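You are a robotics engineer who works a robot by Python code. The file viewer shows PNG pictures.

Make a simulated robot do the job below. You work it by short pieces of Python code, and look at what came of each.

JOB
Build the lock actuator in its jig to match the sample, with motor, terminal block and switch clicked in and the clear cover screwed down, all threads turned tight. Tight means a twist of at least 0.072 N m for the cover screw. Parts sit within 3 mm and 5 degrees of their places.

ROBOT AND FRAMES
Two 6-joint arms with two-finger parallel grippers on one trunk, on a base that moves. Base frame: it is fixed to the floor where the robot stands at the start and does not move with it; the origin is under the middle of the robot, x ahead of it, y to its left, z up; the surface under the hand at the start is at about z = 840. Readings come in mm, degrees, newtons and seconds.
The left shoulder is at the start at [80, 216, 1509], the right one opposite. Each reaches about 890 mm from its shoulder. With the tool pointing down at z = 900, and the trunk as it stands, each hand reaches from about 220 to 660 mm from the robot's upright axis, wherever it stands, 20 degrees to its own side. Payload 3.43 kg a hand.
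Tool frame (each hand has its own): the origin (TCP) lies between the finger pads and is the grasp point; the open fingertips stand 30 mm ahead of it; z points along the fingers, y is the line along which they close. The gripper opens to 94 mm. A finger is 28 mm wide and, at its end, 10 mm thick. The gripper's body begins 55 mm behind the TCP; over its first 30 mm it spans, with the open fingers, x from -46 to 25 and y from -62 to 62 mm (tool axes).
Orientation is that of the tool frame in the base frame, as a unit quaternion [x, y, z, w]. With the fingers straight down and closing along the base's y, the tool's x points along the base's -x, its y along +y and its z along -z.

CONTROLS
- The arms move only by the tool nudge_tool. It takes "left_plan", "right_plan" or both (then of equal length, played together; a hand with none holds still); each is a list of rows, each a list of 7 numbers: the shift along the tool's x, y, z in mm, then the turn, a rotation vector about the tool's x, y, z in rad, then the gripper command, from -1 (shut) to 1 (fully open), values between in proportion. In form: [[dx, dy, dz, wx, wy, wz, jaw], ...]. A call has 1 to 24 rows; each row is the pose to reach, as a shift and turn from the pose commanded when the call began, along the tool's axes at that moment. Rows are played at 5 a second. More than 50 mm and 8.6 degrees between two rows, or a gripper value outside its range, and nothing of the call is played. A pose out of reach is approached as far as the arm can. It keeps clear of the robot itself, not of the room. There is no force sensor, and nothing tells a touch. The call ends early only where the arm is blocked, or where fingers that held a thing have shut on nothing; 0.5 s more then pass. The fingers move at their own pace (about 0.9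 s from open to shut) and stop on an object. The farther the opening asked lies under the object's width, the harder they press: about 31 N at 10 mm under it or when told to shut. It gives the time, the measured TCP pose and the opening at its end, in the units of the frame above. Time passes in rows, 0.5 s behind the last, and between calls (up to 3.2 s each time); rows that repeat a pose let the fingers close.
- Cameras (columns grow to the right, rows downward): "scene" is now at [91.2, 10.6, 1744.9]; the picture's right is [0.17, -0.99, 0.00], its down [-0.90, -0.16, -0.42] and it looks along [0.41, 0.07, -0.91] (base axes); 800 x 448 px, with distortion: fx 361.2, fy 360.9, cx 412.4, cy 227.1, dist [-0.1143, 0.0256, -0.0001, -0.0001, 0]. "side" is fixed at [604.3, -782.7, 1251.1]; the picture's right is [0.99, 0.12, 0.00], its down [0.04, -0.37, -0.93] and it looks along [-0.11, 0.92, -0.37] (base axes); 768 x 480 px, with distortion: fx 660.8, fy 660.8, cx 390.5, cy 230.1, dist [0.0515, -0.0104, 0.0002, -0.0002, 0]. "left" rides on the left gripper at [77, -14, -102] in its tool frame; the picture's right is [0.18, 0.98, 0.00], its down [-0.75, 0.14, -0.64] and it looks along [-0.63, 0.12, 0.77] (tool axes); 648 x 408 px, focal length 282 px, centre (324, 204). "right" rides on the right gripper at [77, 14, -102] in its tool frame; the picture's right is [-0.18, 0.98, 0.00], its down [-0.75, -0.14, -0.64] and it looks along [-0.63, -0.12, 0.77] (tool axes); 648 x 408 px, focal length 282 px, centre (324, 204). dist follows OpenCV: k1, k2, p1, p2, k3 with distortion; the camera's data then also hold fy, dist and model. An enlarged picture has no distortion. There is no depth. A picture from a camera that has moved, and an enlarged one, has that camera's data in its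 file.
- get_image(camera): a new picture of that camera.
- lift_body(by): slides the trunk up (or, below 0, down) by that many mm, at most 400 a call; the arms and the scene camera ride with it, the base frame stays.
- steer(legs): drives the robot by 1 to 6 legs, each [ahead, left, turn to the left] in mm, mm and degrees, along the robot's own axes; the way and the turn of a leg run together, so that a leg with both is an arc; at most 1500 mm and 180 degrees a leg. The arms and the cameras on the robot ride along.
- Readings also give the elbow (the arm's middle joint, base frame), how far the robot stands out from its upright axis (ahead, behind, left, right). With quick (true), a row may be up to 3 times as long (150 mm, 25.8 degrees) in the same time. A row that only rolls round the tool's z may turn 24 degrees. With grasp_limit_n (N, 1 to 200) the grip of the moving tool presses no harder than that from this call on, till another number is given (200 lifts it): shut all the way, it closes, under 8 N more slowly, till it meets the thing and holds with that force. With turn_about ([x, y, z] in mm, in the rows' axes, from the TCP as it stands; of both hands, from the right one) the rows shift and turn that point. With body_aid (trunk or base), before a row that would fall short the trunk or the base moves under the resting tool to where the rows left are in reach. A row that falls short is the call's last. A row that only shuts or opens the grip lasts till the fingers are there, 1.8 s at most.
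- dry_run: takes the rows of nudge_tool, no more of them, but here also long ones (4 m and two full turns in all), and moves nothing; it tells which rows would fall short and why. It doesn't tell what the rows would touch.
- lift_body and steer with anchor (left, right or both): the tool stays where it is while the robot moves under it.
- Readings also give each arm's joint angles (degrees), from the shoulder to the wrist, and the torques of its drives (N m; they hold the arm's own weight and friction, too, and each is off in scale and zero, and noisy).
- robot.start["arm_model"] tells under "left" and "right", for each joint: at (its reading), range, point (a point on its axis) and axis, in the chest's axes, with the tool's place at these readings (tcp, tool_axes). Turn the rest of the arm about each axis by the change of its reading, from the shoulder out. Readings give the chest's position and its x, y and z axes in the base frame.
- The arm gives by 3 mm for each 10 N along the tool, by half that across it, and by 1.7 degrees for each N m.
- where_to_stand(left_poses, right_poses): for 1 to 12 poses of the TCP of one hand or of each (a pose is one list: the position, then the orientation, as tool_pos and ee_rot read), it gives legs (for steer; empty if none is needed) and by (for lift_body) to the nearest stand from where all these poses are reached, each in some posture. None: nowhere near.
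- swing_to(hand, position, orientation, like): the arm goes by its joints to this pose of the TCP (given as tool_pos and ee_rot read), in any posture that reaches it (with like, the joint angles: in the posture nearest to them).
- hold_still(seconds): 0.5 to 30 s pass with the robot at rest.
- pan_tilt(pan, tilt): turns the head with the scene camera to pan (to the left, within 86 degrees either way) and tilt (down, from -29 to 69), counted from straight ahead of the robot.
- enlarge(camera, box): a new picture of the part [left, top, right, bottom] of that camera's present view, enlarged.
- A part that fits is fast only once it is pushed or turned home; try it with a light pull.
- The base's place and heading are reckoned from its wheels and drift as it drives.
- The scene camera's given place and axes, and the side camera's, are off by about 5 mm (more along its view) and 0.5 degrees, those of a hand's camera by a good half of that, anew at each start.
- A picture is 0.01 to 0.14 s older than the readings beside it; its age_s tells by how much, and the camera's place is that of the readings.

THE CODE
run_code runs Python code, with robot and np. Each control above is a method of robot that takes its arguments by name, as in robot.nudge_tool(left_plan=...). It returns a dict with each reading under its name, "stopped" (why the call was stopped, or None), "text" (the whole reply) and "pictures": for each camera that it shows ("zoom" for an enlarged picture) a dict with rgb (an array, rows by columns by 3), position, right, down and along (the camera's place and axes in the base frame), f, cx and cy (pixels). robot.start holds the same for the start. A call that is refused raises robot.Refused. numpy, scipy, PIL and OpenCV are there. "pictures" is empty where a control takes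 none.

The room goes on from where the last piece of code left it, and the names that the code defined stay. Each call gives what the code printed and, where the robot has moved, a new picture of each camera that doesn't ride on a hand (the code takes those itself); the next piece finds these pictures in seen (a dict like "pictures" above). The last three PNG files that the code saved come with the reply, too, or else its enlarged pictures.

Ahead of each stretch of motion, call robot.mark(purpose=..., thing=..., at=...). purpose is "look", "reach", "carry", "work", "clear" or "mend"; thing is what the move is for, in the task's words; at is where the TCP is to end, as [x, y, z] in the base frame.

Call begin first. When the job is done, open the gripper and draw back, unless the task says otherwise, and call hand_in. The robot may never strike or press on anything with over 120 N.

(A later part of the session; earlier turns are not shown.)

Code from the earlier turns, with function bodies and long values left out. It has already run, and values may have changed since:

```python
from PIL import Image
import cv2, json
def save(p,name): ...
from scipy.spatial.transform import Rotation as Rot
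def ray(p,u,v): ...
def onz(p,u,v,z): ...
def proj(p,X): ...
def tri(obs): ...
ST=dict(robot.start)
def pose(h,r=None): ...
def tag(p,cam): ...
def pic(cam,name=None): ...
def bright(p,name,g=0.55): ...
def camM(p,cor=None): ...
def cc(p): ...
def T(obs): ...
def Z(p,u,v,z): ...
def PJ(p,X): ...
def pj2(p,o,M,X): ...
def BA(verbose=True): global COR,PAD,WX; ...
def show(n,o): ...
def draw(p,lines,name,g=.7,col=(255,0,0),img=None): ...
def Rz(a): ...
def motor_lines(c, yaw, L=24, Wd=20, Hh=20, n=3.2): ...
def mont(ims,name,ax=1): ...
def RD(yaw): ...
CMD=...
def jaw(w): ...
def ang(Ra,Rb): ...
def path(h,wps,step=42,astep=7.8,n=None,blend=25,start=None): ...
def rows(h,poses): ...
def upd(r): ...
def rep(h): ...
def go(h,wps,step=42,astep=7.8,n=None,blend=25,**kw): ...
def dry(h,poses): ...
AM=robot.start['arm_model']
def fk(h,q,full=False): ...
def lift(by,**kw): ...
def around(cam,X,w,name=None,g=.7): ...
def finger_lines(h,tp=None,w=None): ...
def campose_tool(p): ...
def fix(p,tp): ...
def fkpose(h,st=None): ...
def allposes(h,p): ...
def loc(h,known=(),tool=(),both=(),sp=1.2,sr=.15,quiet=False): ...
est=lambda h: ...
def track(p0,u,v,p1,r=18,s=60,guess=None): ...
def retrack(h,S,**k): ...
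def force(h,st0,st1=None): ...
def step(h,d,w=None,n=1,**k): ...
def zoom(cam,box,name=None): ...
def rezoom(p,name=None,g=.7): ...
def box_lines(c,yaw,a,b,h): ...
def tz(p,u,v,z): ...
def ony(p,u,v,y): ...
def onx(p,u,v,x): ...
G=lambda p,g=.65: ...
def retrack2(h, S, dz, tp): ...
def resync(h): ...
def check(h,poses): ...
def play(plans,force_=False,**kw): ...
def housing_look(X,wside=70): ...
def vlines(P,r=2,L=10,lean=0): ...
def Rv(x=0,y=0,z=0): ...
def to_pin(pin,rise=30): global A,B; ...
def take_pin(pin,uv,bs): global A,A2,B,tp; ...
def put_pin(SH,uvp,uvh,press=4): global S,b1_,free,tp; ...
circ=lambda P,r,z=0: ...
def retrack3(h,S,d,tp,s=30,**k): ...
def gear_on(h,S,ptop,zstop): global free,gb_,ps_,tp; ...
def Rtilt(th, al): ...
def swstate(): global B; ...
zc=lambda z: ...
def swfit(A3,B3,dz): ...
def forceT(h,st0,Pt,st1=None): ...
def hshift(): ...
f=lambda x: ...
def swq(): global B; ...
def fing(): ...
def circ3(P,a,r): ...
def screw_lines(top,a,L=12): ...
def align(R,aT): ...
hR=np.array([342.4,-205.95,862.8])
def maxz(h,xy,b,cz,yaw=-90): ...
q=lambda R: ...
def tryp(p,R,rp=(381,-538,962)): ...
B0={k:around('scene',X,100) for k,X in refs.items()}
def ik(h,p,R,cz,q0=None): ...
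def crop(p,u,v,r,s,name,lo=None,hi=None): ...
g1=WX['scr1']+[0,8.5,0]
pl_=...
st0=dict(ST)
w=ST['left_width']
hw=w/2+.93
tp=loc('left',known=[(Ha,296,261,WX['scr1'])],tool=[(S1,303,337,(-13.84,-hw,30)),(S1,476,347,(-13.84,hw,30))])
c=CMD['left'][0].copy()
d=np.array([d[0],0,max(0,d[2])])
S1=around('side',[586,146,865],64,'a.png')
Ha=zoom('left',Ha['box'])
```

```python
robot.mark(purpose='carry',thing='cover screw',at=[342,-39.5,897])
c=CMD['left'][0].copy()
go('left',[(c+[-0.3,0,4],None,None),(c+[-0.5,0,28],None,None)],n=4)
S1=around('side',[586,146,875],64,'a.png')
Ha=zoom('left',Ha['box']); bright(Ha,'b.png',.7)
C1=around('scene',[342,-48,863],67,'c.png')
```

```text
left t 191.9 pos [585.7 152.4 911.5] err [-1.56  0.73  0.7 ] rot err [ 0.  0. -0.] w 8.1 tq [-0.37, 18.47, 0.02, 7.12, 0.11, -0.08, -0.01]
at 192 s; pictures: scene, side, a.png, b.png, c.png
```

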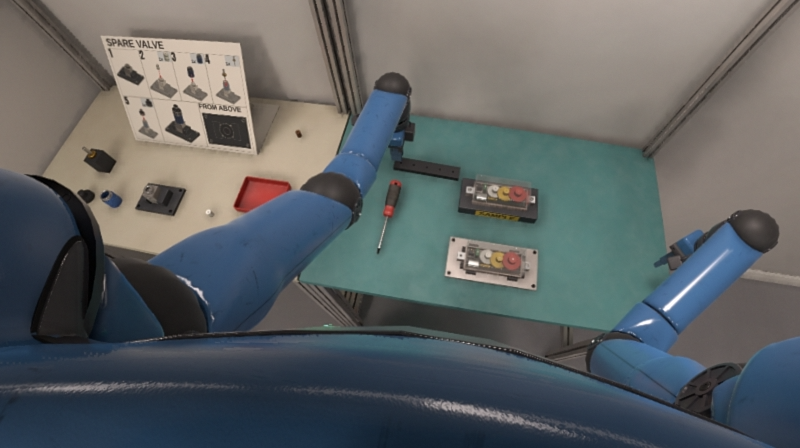

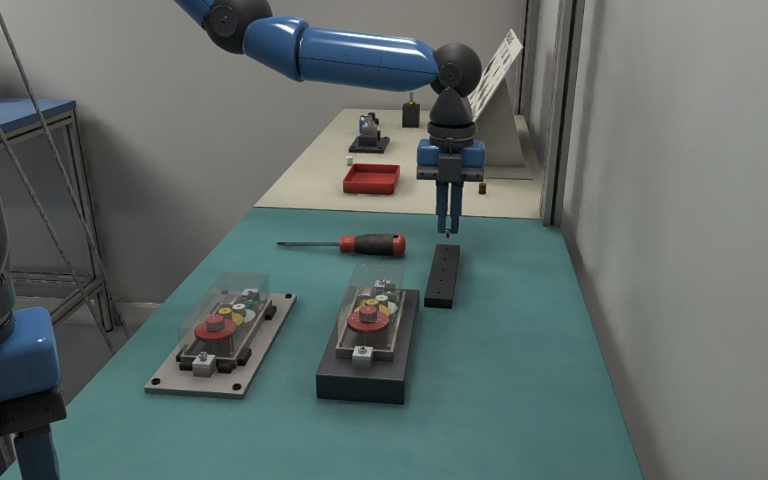

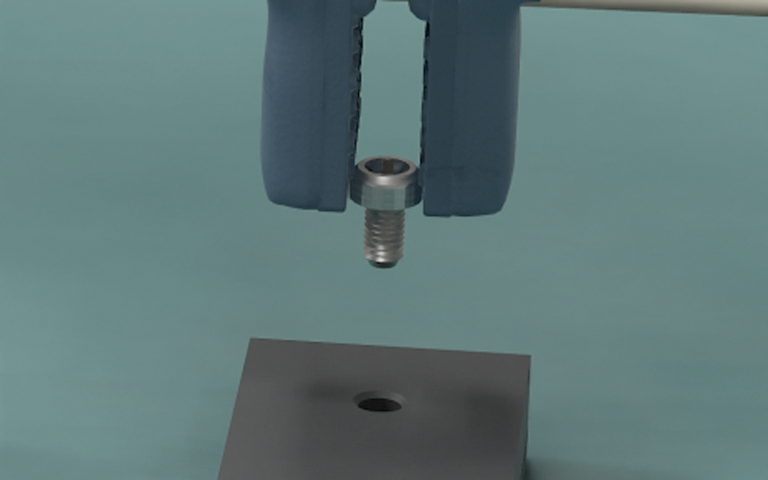

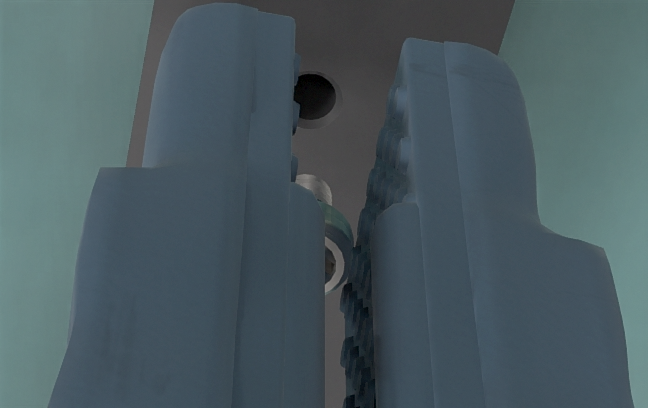

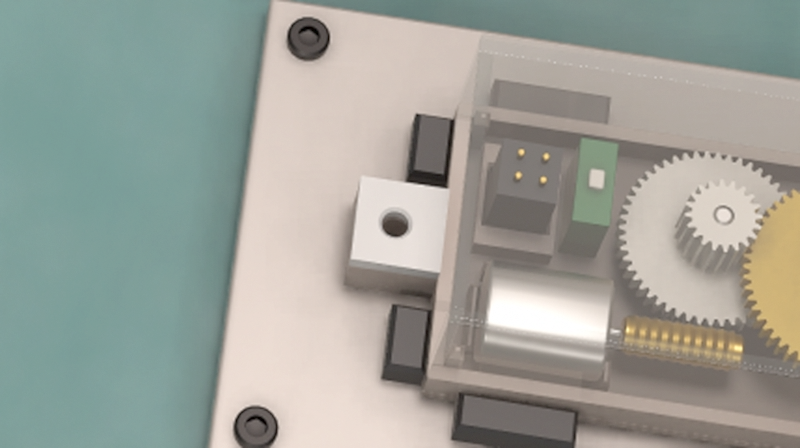

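```python
w=ST['left_width']; hw=w/2+.93
tp=loc('left',known=[(Ha,312,101,WX['scr1']-[0,0,4])],tool=[(S1,345,212,(-13.84,-hw,30)),(S1,424,215,(-13.84,hw,30))])
Haf=fix(Ha,tp)
top=T([(Haf,305,263),(S1,387,166)]); tip=T([(Haf,305.5,191),(S1,383,262)]); print(top,tip)
top=top[0]; tip=tip[0]; ax=(top-tip); L=np.linalg.norm(ax); ax/=L; print(L,ax,np.degrees(np.arccos(ax[2])))
_=draw(S1,screw_lines(top,ax,12.8),'a.png'); _=draw(Haf,screw_lines(top,ax,12.8),'b.png')
print(Z(C1,396,222,862.8),Z(C1,308.5,37,850),WX['boltFL'],Z(C1,256,426,850),WX['boltNL'])
print(Z(B0['boltFL'],*PJ(B0['boltFL'],WX['boltFL']),850))
```

```text
loc [586.06 152.69 911.44] vs cmd [-1.2   1.03  0.64] vs read [ 0.36  0.29 -0.06] rot [0.   0.03 0.01] res mm [-0.18 -0.03 -0.17 -0.06 -0.02  0.06] []
(array([586.  , 144.68, 885.51]), [0.08, 0.08]) (array([585.99, 144.46, 872.62]), [0.08, 0.08])
12.88515497252745 [0.   0.02 1.  ] 0.997338997479195
[342.08 -47.57 862.8 ] [384.9  -25.78 850.  ] [385.02 -25.75 850.2 ] [298.95 -25.71 850.  ] [298.72 -25.64 849.7 ]
[385.09 -25.76 850.  ]
at 192 s; pictures: a.png, b.png
```

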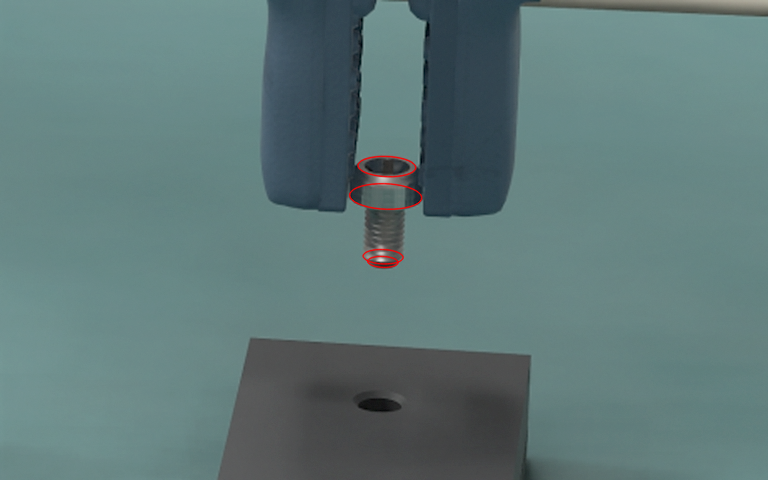

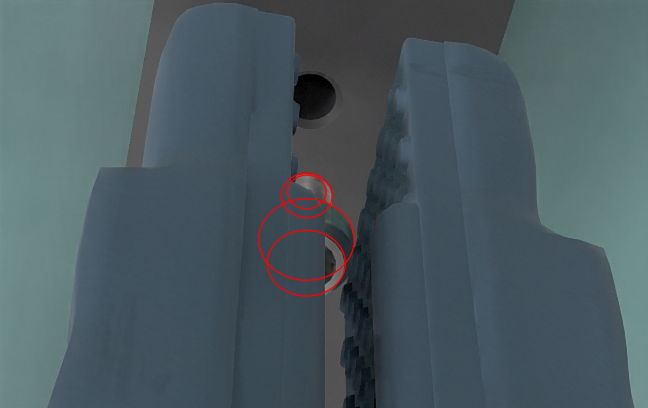

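```python
tipT=tp[1].T@(tip-tp[0]); topT=tp[1].T@(top-tp[0]); axT=tp[1].T@ax; print(tipT)
hL=np.array([342.05,-47.6,862.8]); Rs=RD(-90)
tgt=hL+[0,0,6]-Rs@tipT
c=CMD['left'][0].copy()
go('left',[(c+[-30,-25,22],None,None),(tgt+[14,20,30],None,None),(tgt+[1.5,2.0,-0.7],None,None)],step=38,blend=20)
Sb=around('side',hL+[0,0,20],96,'a.png')
Hs=zoom('left',Ha['box']); bright(Hs,'b.png',.8)
Hb=pic('left','c.png')
```

```text
[-8.24 -0.05 38.81]
left t 194.4 pos [341.9 -35.4 906.4] err [-1.7   1.96 -0.51] rot err [0.   0.   0.16] w 8.1 tq [0.24, 10.43, 0.3, 8.03, 0.22, -0.17, -0.12]
at 194 s; pictures: scene, side, a.png, b.png, c.png
```

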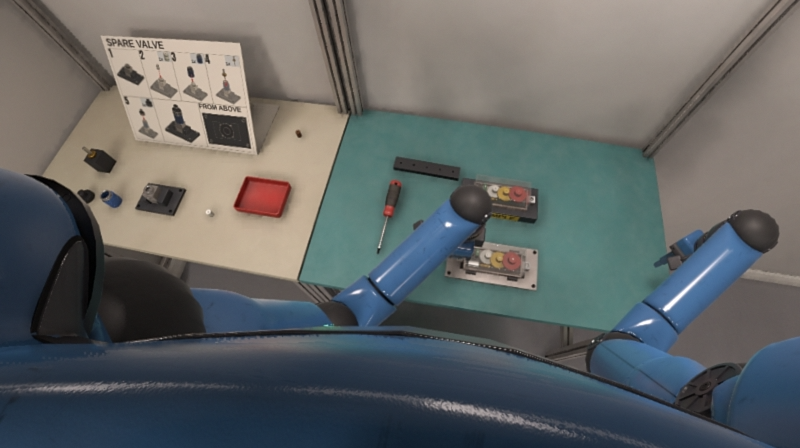

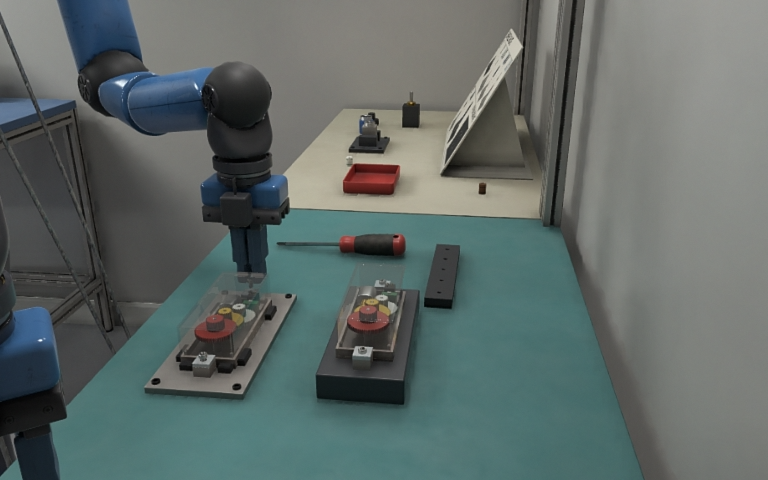

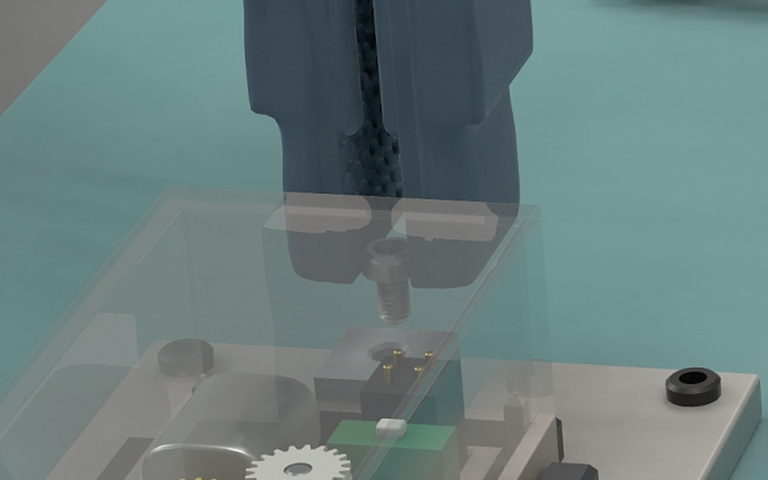

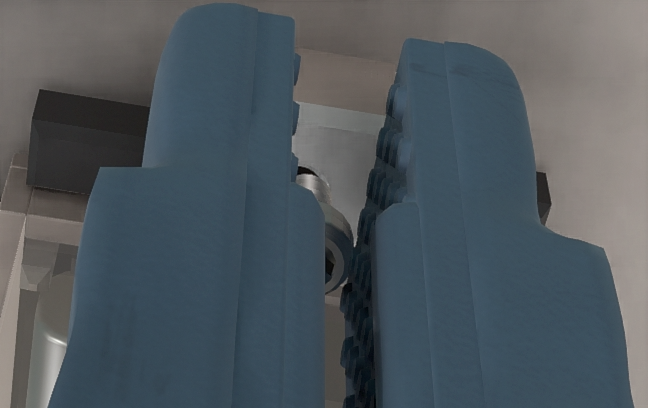

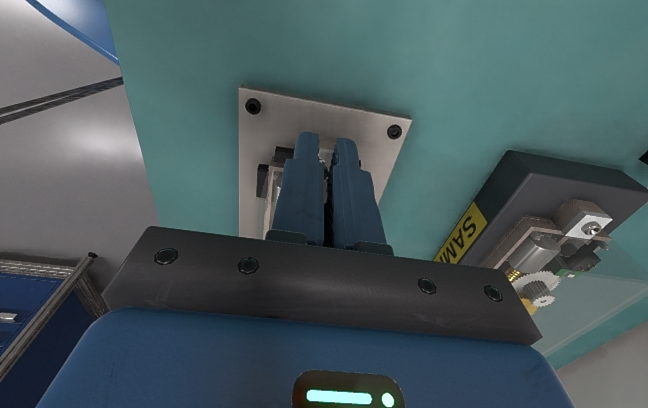

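```python
HbN=zoom('left',[199,72,307,140]); HbF=zoom('left',[340,98,448,166])
Sb=around('side',hL+[0,0,8],48,'a.png')
crop(Sb,384,240,200,2,'a.png')
bright(HbN,'b.png',.6); bright(HbF,'c.png',.6)
print(PJ(HbN,WX['boltNL']),PJ(HbF,WX['boltFL']),PJ(Sb,hL))
```

```text
[325.22 195.34] [332.45 196.73] [391.36 325.47]
at 194 s; pictures: a.png, b.png, c.png
```

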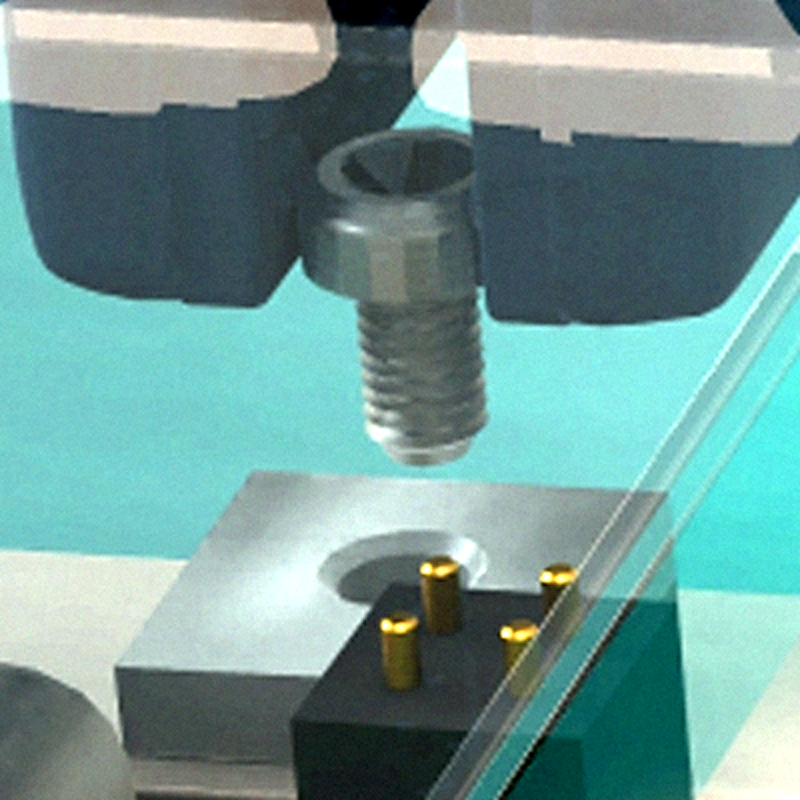

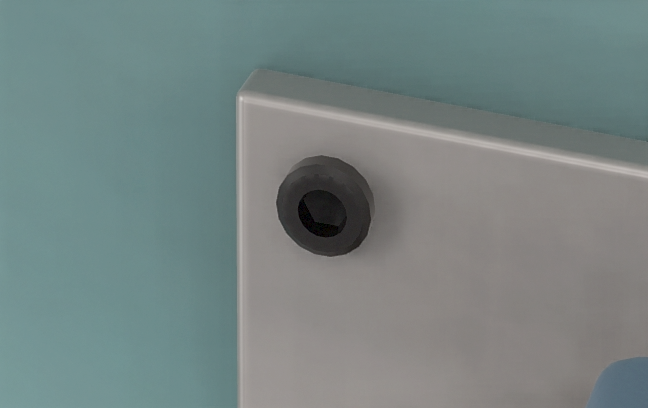

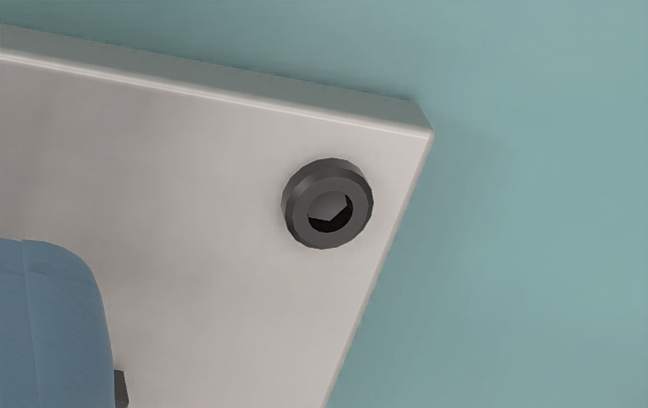

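```python
uc=lambda u,v:(184+u/2,40+v/2)
print(Z(Sb,*uc(403,565),862.8), [Z(Sb,*uc(*a),862.8) for a in [(251,469),(669,491),(116,664)]])
w=ST['left_width']; hw=w/2+.93
tp=loc('left',known=[(HbN,322.5,213.5,WX['boltNL']),(HbF,330,211,WX['boltFL'])],
  tool=[(Sb,*uc(264,308),(-13.84,-hw,30)),(Sb,*uc(488,321),(-13.84,hw,30)),(Sb,*uc(426,446),tipT),(Sb,*uc(407,163),topT)])
tipW=tp[0]+tp[1]@tipT; print(tipW,tipW-hL)
Hsf=fix(Hs,tp)
im=draw(Hsf,[circ3(hL,np.array([0,0,1.]),3.2),circ3(hL-[0,0,.5],np.array([0,0,1.]),2.7)],None,g=.8)
Image.fromarray(cv2.resize(im[90:290,220:420],None,fx=4,fy=4,interpolation=cv2.INTER_CUBIC)).save('a.png')
```

```text
[341.4  -47.14 862.8 ] [array([332.27, -39.35, 862.8 ]), array([350.35, -39.08, 862.8 ]), array([332.45, -57.36, 862.8 ])]
loc [341.99 -36.18 905.94] vs cmd [-1.61  1.18 -0.97] vs read [ 0.09 -0.78 -0.46] rot [ 0.02 -0.07  0.06] res mm [-0.13 -0.14  0.28  0.17 -0.3  -0.04  0.08 -0.03  0.16 -0.09  0.07  0.04] []
[342.   -44.41 867.12] [-0.05  3.19  4.32]
at 194 s; pictures: a.png
```

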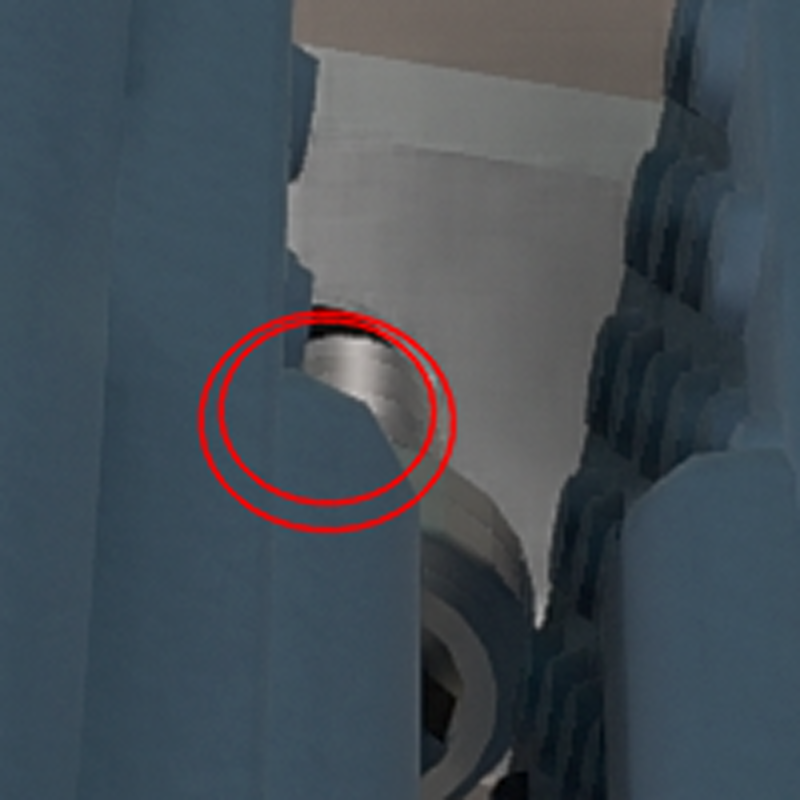

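```python
hL=np.array([341.5,-47.3,862.8])
HbN0,HbF0,Sb0=HbN,HbF,Sb
step('left',[-0.5,-2.8,-3.3],n=2)
HbN=zoom('left',HbN0['box']); HbF=zoom('left',HbF0['box']); Sb=zoom('side',Sb0['box'])
a=track(HbN0,322.5,213.5,HbN,40,60); b=track(HbF0,330,211,HbF,40,60); print(a,b)
crop(Sb,384,240,200,2,'a.png');
Hs=zoom('left',Ha['box']); crop(Hs,320,190,100,4,'b.png');
```

```text
left t 195.1 pos [342.2 -39.7 903.3] err [-0.9   0.46 -0.31] rot err [-0.    0.16  0.16] w 8.1 tq [-0.3, 10.14, 0.11, 7.72, 0.15, -0.09, -0.01]
(319.4967041015625, 193.5250701904297) (347.41802978515625, 195.8467559814453)
at 195 s; pictures: scene, side, a.png, b.png
```

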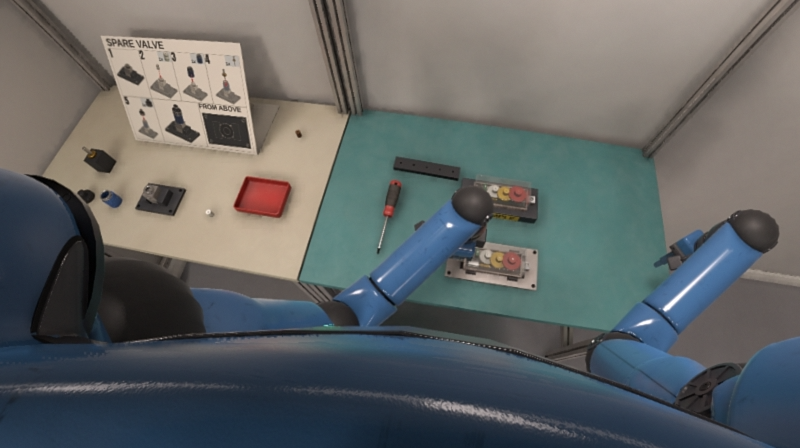

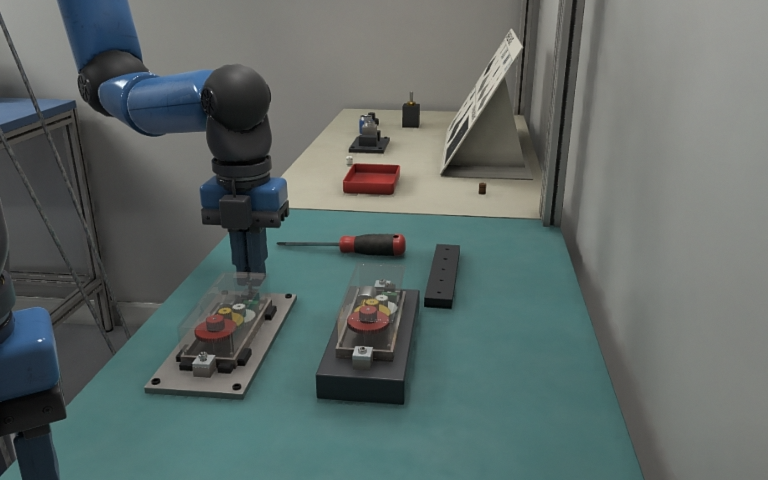

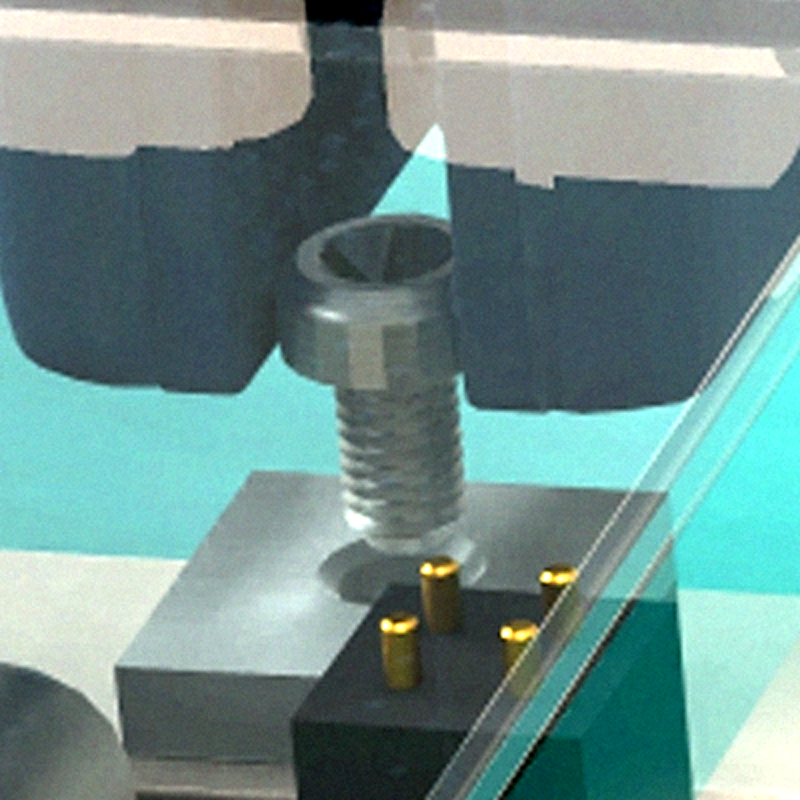

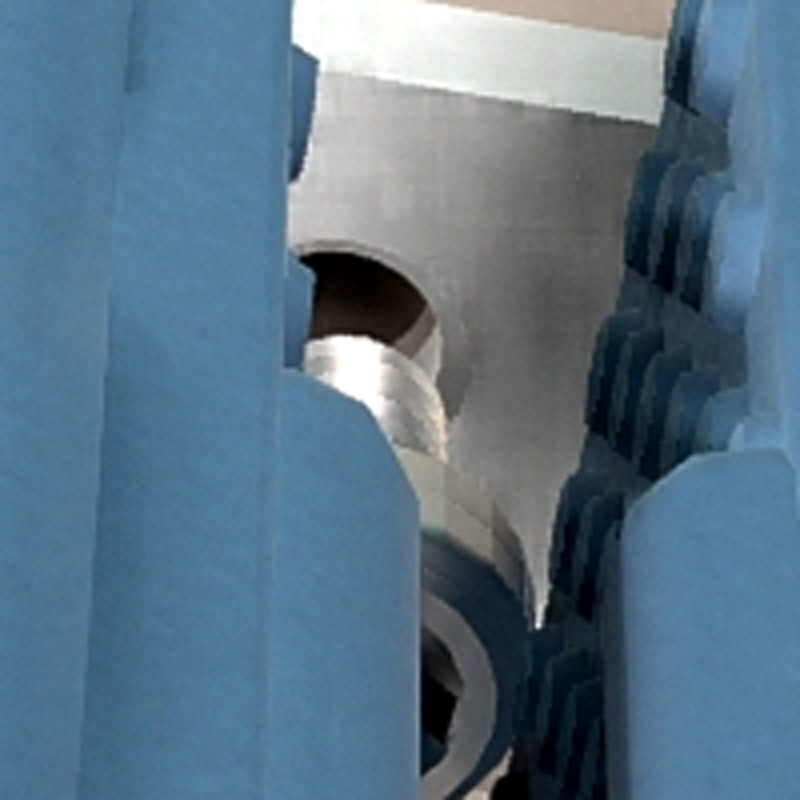

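```python
tp=loc('left',known=[(HbN,*a,WX['boltNL']),(HbF,*b,WX['boltFL']),(Hs,220+314/4,90+347/4,hL)],
  tool=[(Sb,*uc(241,395),(-13.84,-hw,30)),(Sb,*uc(468,409),(-13.84,hw,30)),(Sb,*uc(405,535),tipT),(Sb,*uc(384,251),topT)])
tipW=tp[0]+tp[1]@tipT; print(tipW,tipW-hL)
```

```text
loc [342.05 -39.32 903.41] vs cmd [-1.05  0.84 -0.2 ] vs read [-0.15  0.38  0.11] rot [0.04 0.09 0.07] res mm [-0.13 -0.37  0.22  0.04  0.37  0.2  -0.18 -0.    0.1   0.    0.2  -0.14  0.22  0.02] []
[341.95 -47.53 864.59] [ 0.45 -0.23  1.79]
at 195 s; pictures: none, as the robot has not moved
```

```python
st0=dict(ST); c=CMD['left'][0].copy()
play({'left':[[c+[-0.5,0.05,-1.2],Rs,0],[c+[-0.5,0.1,-4.2],Rs,0],[c+[-0.5,0.1,-7.0],Rs,0]]})
print(force('left',st0))
Sb=zoom('side',Sb0['box']); crop(Sb,384,240,200,2,'a.png');
Hs=zoom('left',Ha['box']); crop(Hs,320,190,100,4,'b.png');
```

```text
left t 196.1 pos [341.3 -39.5 896.5] err [-1.3   0.56 -0.11] rot err [ 0.  0. -0.] w 8.1 tq [-0.11, 11.06, -0.04, 7.21, 0.04, -0.1, -0.05]
[ 0.47  0.3  -0.25]
at 196 s; pictures: scene, side, a.png, b.png
```

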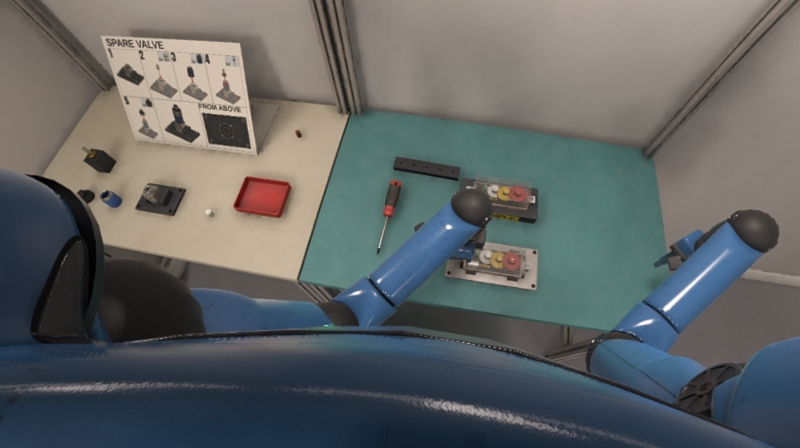

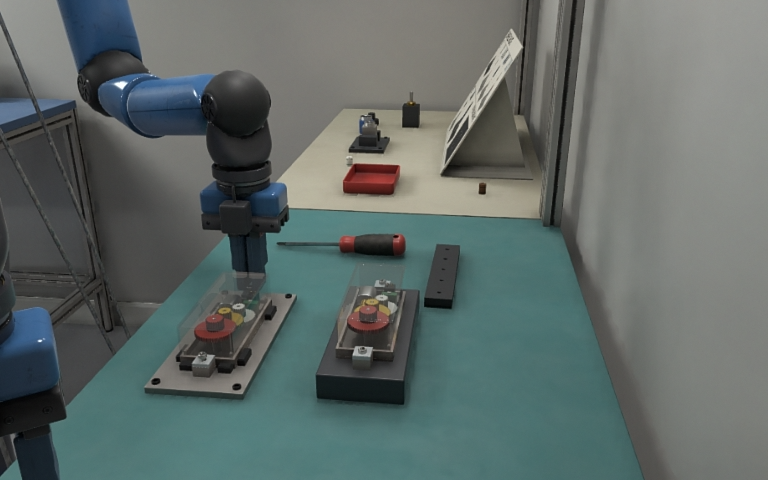

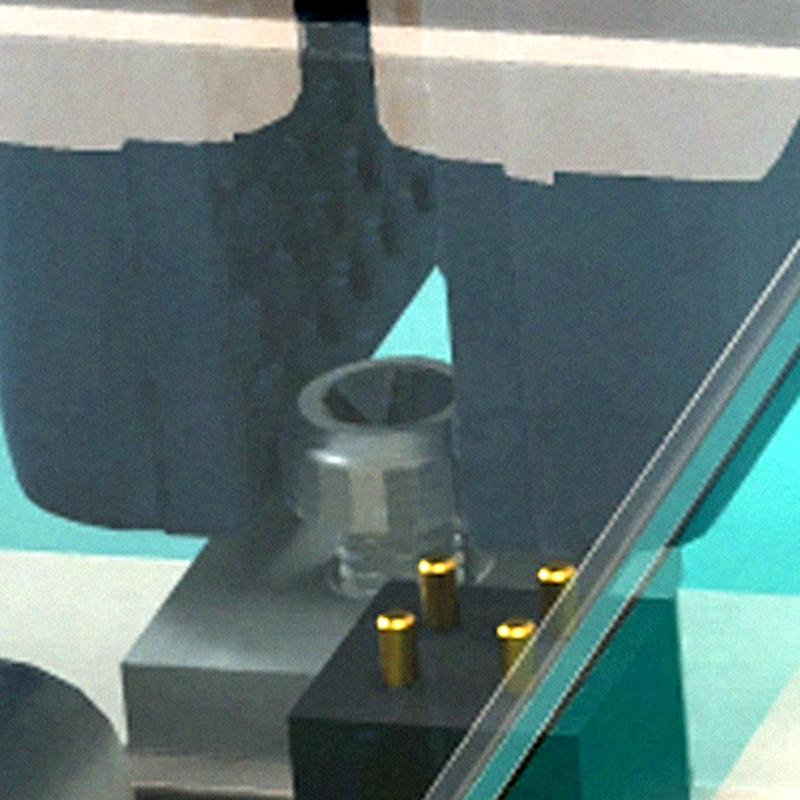

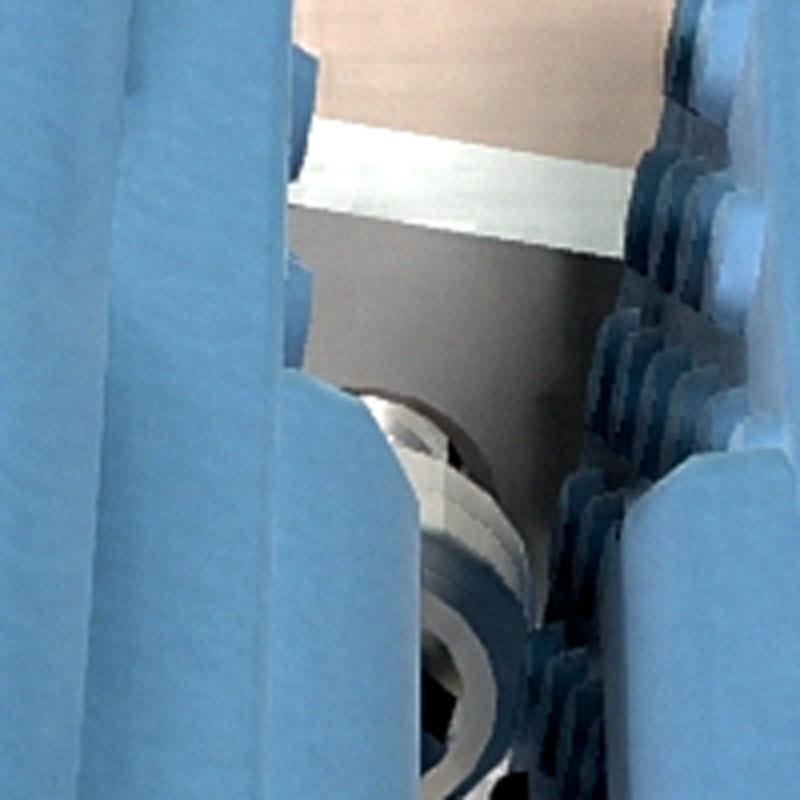

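```python
c=CMD['left'][0].copy()
robot.mark(purpose='clear',thing='cover screw',at=list(c+[0,10,40]))
play({'left':[[c,Rs,22]]})
Sb=zoom('side',Sb0['box']); crop(Sb,384,240,200,2,'a.png');
D1=around('side',[422,147,852],150,'b.png')
D2=around('scene',[422,147,852],160,'c.png')
```

```text
left t 196.8 pos [341.5 -39.6 896.1] err [-1.1   0.46 -0.51] rot err [ 0.  0. -0.] w 22.2 tq [-0.02, 10.94, 0.25, 7.82, 0.14, -0.14, -0.04]
at 197 s; pictures: scene, side, a.png, b.png, c.png
```

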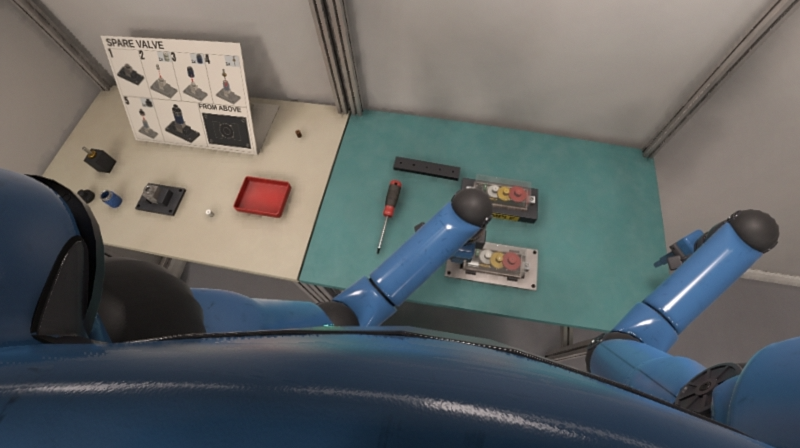

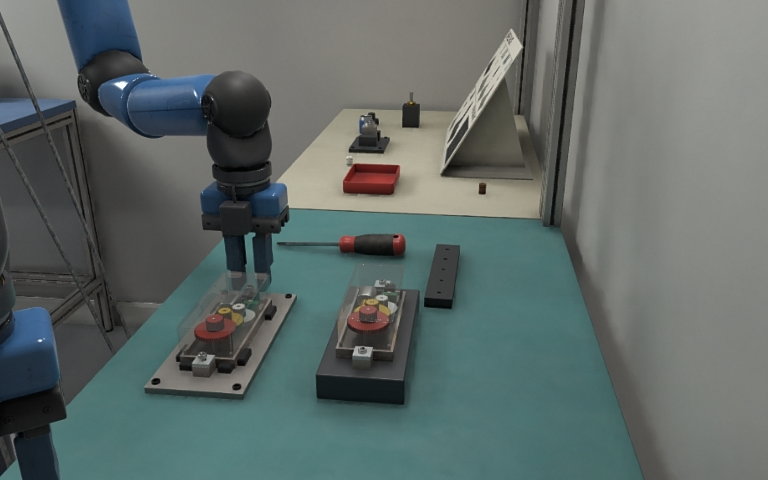

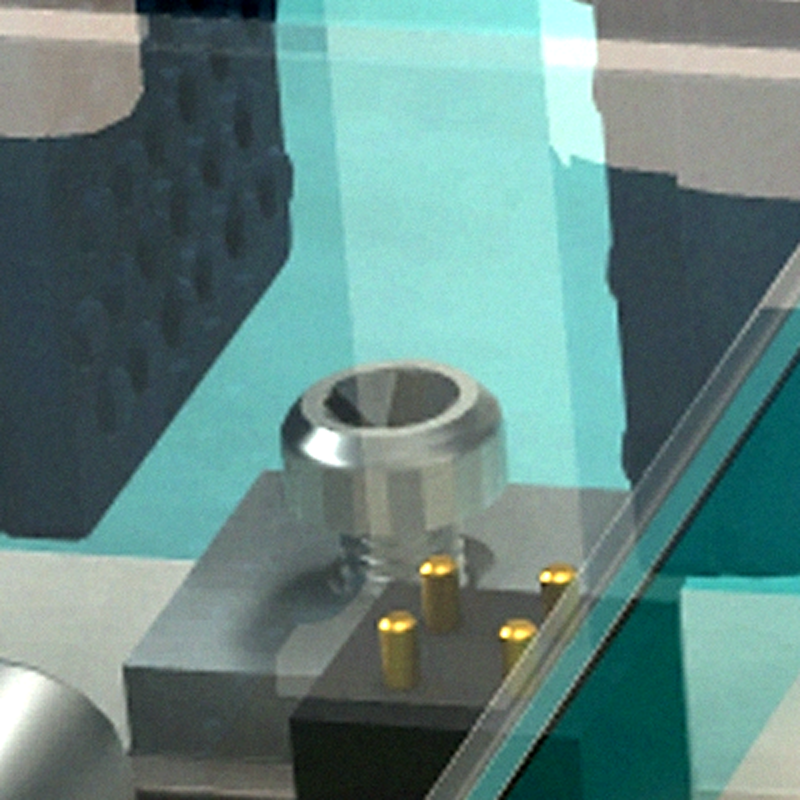

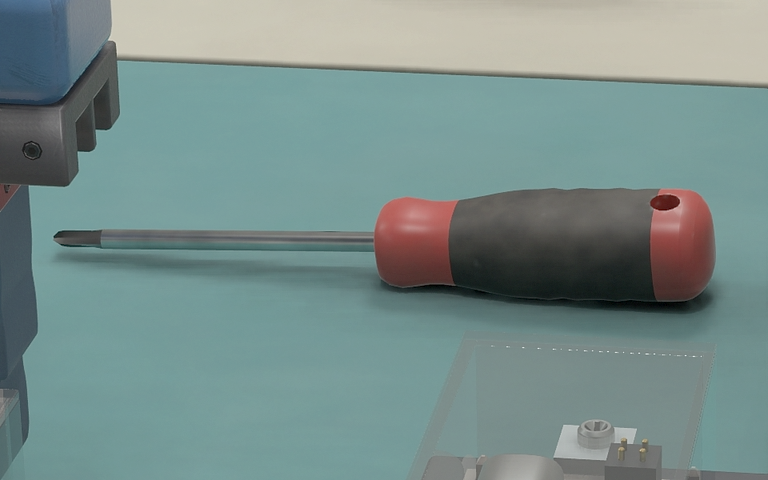

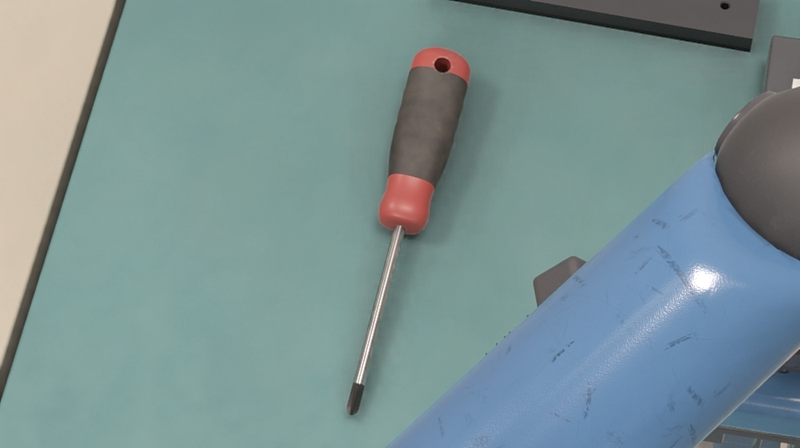

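```python
dt=T([(D1,53,238),(D2,352,415)]); dn=T([(D1,376,242),(D2,400,229)]); dk=T([(D1,101,239),(D2,358.5,384)]); db=T([(D1,714,246),(D2,442,50)])
print(dt,dk,dn,db)
dT,dN=dt[0],dn[0]; da=(dN-dT)/np.linalg.norm(dN-dT); print(da,np.linalg.norm(dN-dT),np.degrees(np.arctan2(da[1],da[0])),np.degrees(np.arcsin(da[2])))
for s_ in [205,206,207,208,209]: print(s_,PJ(D1,dT+s_*da),PJ(D2,dT+s_*da))
rg=np.array(AM['right']['range'])
for nm,xy in [('R',hR),('L',hL)]:
    for z in [1020,1025,1030,1035,1040,1045]:
        print(nm,z,ik('right',np.array([xy[0],xy[1],z]),RD(0),1508.3)[0])
```

```text
(array([317.85, 152.1 , 844.86]), [0.16, 0.16]) (array([333.62, 151.9 , 845.77]), [0.74, 0.74]) (array([419.73, 147.92, 850.91]), [0.15, 0.15]) (array([523.86, 145.21, 857.39]), [1.57, 1.57])
[ 1.   -0.04  0.06] 102.13912226472947 -2.3471309810282484 3.3953937817701623
205 [712.73 245.89] [444.73  56.11]
206 [716.05 245.93] [445.15  54.49]
207 [719.38 245.97] [445.57  52.87]
208 [722.71 246.01] [445.98  51.26]
209 [726.04 246.05] [446.4   49.64]
R 1020 [  -1.85   -3.79    0.    115.03    0.   -111.25    1.85]
R 1025 [  -1.85   -3.58    0.    115.74    0.   -112.16    1.85]
R 1030 [  -1.85   -3.36    0.    116.44    0.   -113.09    1.85]
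R 1035 [  -1.85   -3.12    0.    117.13    0.   -114.01    1.85]
R 1040 [  -1.85   -2.88    0.    117.8     0.   -114.94    1.85]
R 1045 [  -1.85   -2.61    0.    118.47    0.   -115.87    1.85]
L 1020 [ -27.75    2.49    0.    108.08    0.01 -110.58   27.75]
L 1025 [ -27.75    2.69    0.    108.77    0.01 -111.47   27.75]
L 1030 [ -27.75    2.9     0.    109.45    0.01 -112.36   27.75]
L 1035 [ -27.75    3.12    0.    110.13    0.01 -113.25   27.75]
L 1040 [ -27.75    3.35    0.    110.79    0.01 -114.15   27.75]
L 1045 [ -27.75    3.6     0.    111.44    0.01 -115.04   27.75]
at 197 s; pictures: none, as the robot has not moved
```

```python
LD=206.0
yd=np.degrees(np.arctan2(da[1],da[0]))
Gp=dT+86*da; print(Gp)
Rpick=Rot.from_rotvec(np.cross([da[0],da[1],0],[0,0,1.])/np.hypot(da[0],da[1])*np.arcsin(da[2])).as_matrix()@RD(yd)
print(Rpick[:,0],-da)
def Rhor(az):
    z=np.array([np.cos(np.radians(az)),np.sin(np.radians(az)),0]); x=np.array([0,0,-1.]); return np.array([x,np.cross(z,x),z]).T
Rh=Rhor(-45); Gh=np.array([425,100,976.])
ppick=Gp-22.5*Rpick[:,2]; ph=Gh-22.5*Rh[:,2]
ps_=path('left',[(ppick+[0,0,45],None,None),(ph+[10,5,0],Rh,None)],start=[ppick,Rpick,0],blend=20)
q=None
for p,R,w in [[ppick,Rpick,0]]+ps_+[[ph-70*Rh[:,2],Rh,30]]:
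    q,e=ik('left',p,R,1508.3,q); print(p,q,e,'tip',p+R@[86,0,22.5],'cam',p+R@[105,-14,-110])
q=None
for p,R,w in path('right',[((365,-100,1036),RD(20),None),((383,58,1050),RD(45),None),((425,100,1050),None,None)],start=[np.array([345,-510,1032.]),RD(-55),45]):
    q,e=ik('right',p,R,1508.3,q); print(p,q,e)
dz=np.array([0,0,70])
print(robot.dry_run(left_plan=rows('left',[[ph,RD(-45),20],[ph-dz,Rh,20],[ph-dz,Rh,6],[ph-dz,Rh,6]]),right_plan=rows('right',[[np.array([365,-300,962.]),RD(0),60],[np.array([383,58,980.]),RD(45),60],[np.array([425,100,980.]),RD(45),60],[np.array([425,100,980.]),RD(45),33]]))['text'])
```

```text
[403.63 148.58 849.96]
[-1.    0.04 -0.06] [-1.    0.04 -0.06]
[402.3  148.64 872.42] [-10.09   4.37   0.    79.09  -0.45 -80.11   7.81] 0.0 tip [317.85 152.1  844.86] cam [290.49 139.21 976.01]
[402.3  148.64 894.21] [-10.09   3.66   0.    83.92  -0.45 -84.23   7.78] 0.0 tip [317.85 152.1  866.65] cam [290.49 139.21 997.79]
[402.84 147.73 919.16] [ -9.79   1.72   0.    90.55   0.34 -86.16   6.37] 0.0 tip [319.82 152.21 887.72] cam [ 286.3   142.5  1017.71]
[404.14 145.59 923.86] [ -8.88  -1.73   0.    94.52   2.64 -80.11   2.72] 0.0 tip [325.33 152.08 883.27] cam [ 277.5   150.41 1009.06]
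[405.45 143.43 928.41] [ -7.7   -4.93   0.    97.46   5.63 -73.52  -1.62] 0.0 tip [331.9  151.28 879.1 ] cam [270.71 158.05 998.78]
[406.76 141.28 932.97] [ -6.24  -7.84   0.    99.41   9.57 -66.59  -6.93] 0.0 tip [339.45 149.82 875.53] cam [266.06 165.28 987.28]
[408.06 139.12 937.52] [ -4.49 -10.36   0.   100.38  14.83 -59.61 -13.63] 0.0 tip [347.87 147.67 872.67] cam [263.65 171.92 974.8 ]
[409.37 136.97 942.07] [ -2.48 -12.42   0.   100.38  21.89 -53.   -22.19] 0.0 tip [357.04 144.83 870.64] cam [263.54 177.86 961.64]
[410.67 134.81 946.63] [ -0.28 -13.92   0.    99.42  31.25 -47.34 -33.14] 0.0 tip [366.83 141.33 869.57] cam [265.75 182.94 948.08]
[411.98 132.66 951.18] [  2.04 -14.8    0.    97.55  43.12 -43.31 -46.66] 0.0 tip [377.11 137.17 869.53] cam [270.27 187.05 934.42]
[413.28 130.5  955.74] [  4.34 -15.03   0.    94.8   56.89 -41.56 -62.12] 0.0 tip [387.73 132.4  870.61] cam [277.04 190.08 920.96]
[414.59 128.35 960.29] [  6.51 -14.57   0.    91.22  70.98 -42.41 -77.94] 0.0 tip [398.52 127.05 872.87] cam [285.98 191.96 908.  ]
[415.89 126.19 964.84] [  8.42 -13.44   0.    86.83  83.7  -45.62 -92.45] 0.0 tip [409.35 121.18 876.33] cam [296.96 192.61 895.82]
[417.2  124.04 969.4 ] [   9.94  -11.64    0.     81.66   94.24  -50.61 -104.85] 0.0 tip [420.04 114.85 881.02] cam [309.82 191.99 884.71]
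[418.5  121.88 973.95] [  11.03   -9.18    0.     75.68  102.62  -56.82 -115.25] 0.0 tip [430.45 108.13 886.94] cam [324.37 190.08 874.91]
[419.09 120.91 976.  ] [  11.36   -7.85    0.     72.7   105.78  -59.9  -119.4 ] 0.0 tip [435. 105. 890.] cam [331.41 188.79 871.  ]
[359.59 165.41 976.  ] [  26.18  -14.19    0.     78.27   98.47  -73.13 -117.16] 0.0 tip [375.5 149.5 890. ] cam [271.91 233.29 871.  ]
[ 346.12 -486.95 1032.22] [  39.7    12.21    0.     98.02   -0.01 -110.23   11.08] 0.0
[ 348.17 -445.03 1032.63] [  34.89    8.59    0.    102.9    -0.01 -111.5     8.22] 0.0
[ 350.21 -403.11 1033.04] [  29.51    5.48    0.    106.91   -0.01 -112.39    5.94] 0.0
[ 352.26 -361.19 1033.45] [  23.57    2.92    0.    110.07   -0.01 -113.      4.21] 0.0
[ 354.3  -319.28 1033.86] [  17.12    1.01    0.    112.37   -0.01 -113.38    2.99] 0.0
[ 356.35 -277.36 1034.27] [  10.29   -0.19    0.    113.8    -0.   -113.62    2.16] 0.0
[ 358.39 -235.44 1034.68] [   3.23   -0.62    0.    114.35   -0.   -113.74    1.55] 0.0
[ 360.44 -193.52 1035.09] [  -3.84   -0.25    0.    114.02    0.   -113.78    0.95] 0.0
[ 362.48 -151.6  1035.5 ] [ -10.71    0.9     0.    112.8     0.   -113.71    0.15] 0.0
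[ 364.68 -109.71 1036.09] [ -17.2     2.8     0.    110.71    0.01 -113.51   -1.02] 0.0
[ 368.64  -68.06 1038.83] [ -23.06    5.66    0.    107.76    0.01 -113.43   -2.  ] 0.0
[ 373.37  -26.52 1042.51] [ -28.26    9.19    0.    103.96    0.01 -113.15   -3.36] 0.0
[ 378.1    15.02 1046.19] [ -32.88   13.17    0.     99.29    0.01 -112.46   -5.31] 0.0
[ 386.13   54.99 1049.39] [ -36.56   17.79    0.     93.28    0.01 -111.07   -8.21] 0.0
[ 411.65   86.65 1050.  ] [ -37.74   24.05    0.     83.84    0.01 -107.89   -7.25] 0.0
[ 425.  100. 1050.] [ -38.01   27.16    0.     78.85    0.01 -106.01   -6.99] 0.0
every row is in reach
at 197 s; pictures: scene, side
```

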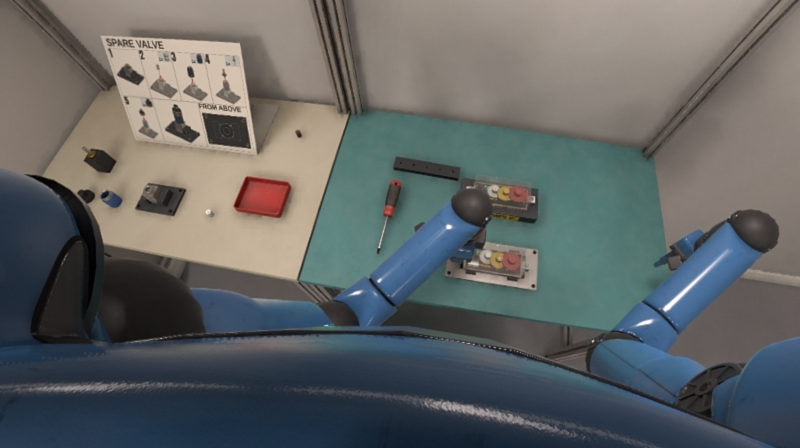

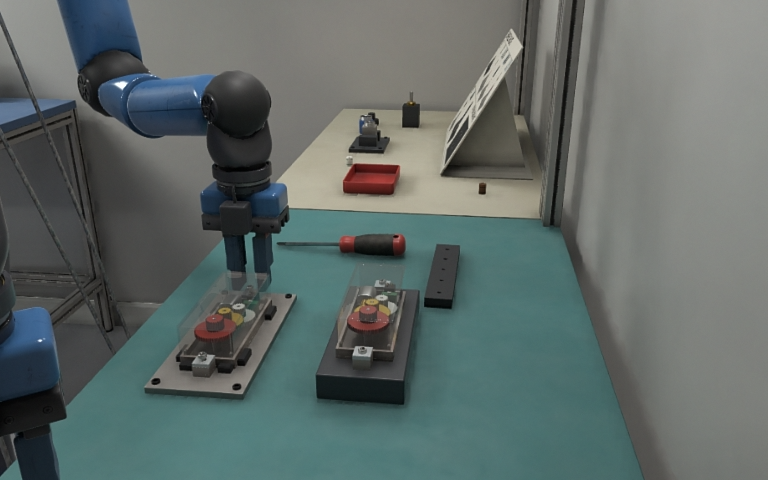

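```python
c=CMD['left'][0].copy()
robot.mark(purpose='clear',thing='cover screw',at=list(c+[0,0,70]))
print(ST['trunk travel left (down, up)'])
lift(float(ST['trunk travel left (down, up)'][1]))
robot.mark(purpose='reach',thing='screwdriver',at=list(ppick))
go('left',[(ppick+[-3,-8,55],Rpick,24),(ppick+[0,-0.5,14],None,24)],step=38,blend=25)
D1=around('side',Gp+[0,0,10],96,'a.png')
H1=pic('left','b.png')
Sb=around('side',[342,-127,870],200,'c.png')
```

```text
[-769.0, 71.0]
t: 198.2
left_tool_pos: [341.6, -38.7, 969.4]
left_ee_rot: [0.707, 0.707, 0.0, 0.0]
left_width: 22.2
left_joint angles: [-38.4, 8.6, 0.0, 91.1, 0.0, -99.8, -51.6]
left_joint torques: [0.14, 10.55, -0.13, 7.98, 0.12, -0.21, -0.05]
left_elbow: [91.2, 159.0, 1155.5]
right_tool_pos: [343.8, -508.0, 1032.5]
right_ee_rot: [0.463, 0.887, -0.001, 0.001]
right_width: 44.2
right_joint angles: [42.0, 14.2, 0.0, 95.7, -0.1, -109.7, 13.2]
right_joint torques: [1.09, 11.9, -0.8, 9.61, 0.01, -0.08, 0.15]
right_elbow: [110.2, -297.3, 1165.5]
trunk travel left (down, up): [-840.0, 0.0]
robot x, y, heading: [-62.4, -0.1, 0.1]
stands out: [458.0, 373.0, 314.0, 561.0]
chest position: [-60.1, 0.4, 1508.3]
chest axes: [[1.0, 0.0016, -0.0001], [-0.0016, 1.0, 0.0001], [0.0001, -0.0001, 1.0]]
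head pan, tilt: [9.9, 65.3]
right t 198.2 pos [ 343.8 -508.  1032.5] err [-1.2  2.  -0.5] rot err [-0.15 -0.05 -0.13] w 44.2 tq [1.09, 11.9, -0.8, 9.61, 0.01, -0.08, 0.15]
left t 198.2 pos [341.6 -38.7 969.4] err [-1.    1.36  1.79] rot err [ 0.  0. -0.] w 22.2 tq [0.14, 10.55, -0.13, 7.98, 0.12, -0.21, -0.05]
left t 201.6 pos [402.3 148.8 887.2] err [0.   0.66 0.78] rot err [-0.04  0.07 -0.29] w 22.2 tq [-0.35, 8.45, -0.24, 8.02, 0.01, -0.06, -0.05]
at 202 s; pictures: scene, side, a.png, b.png, c.png
```

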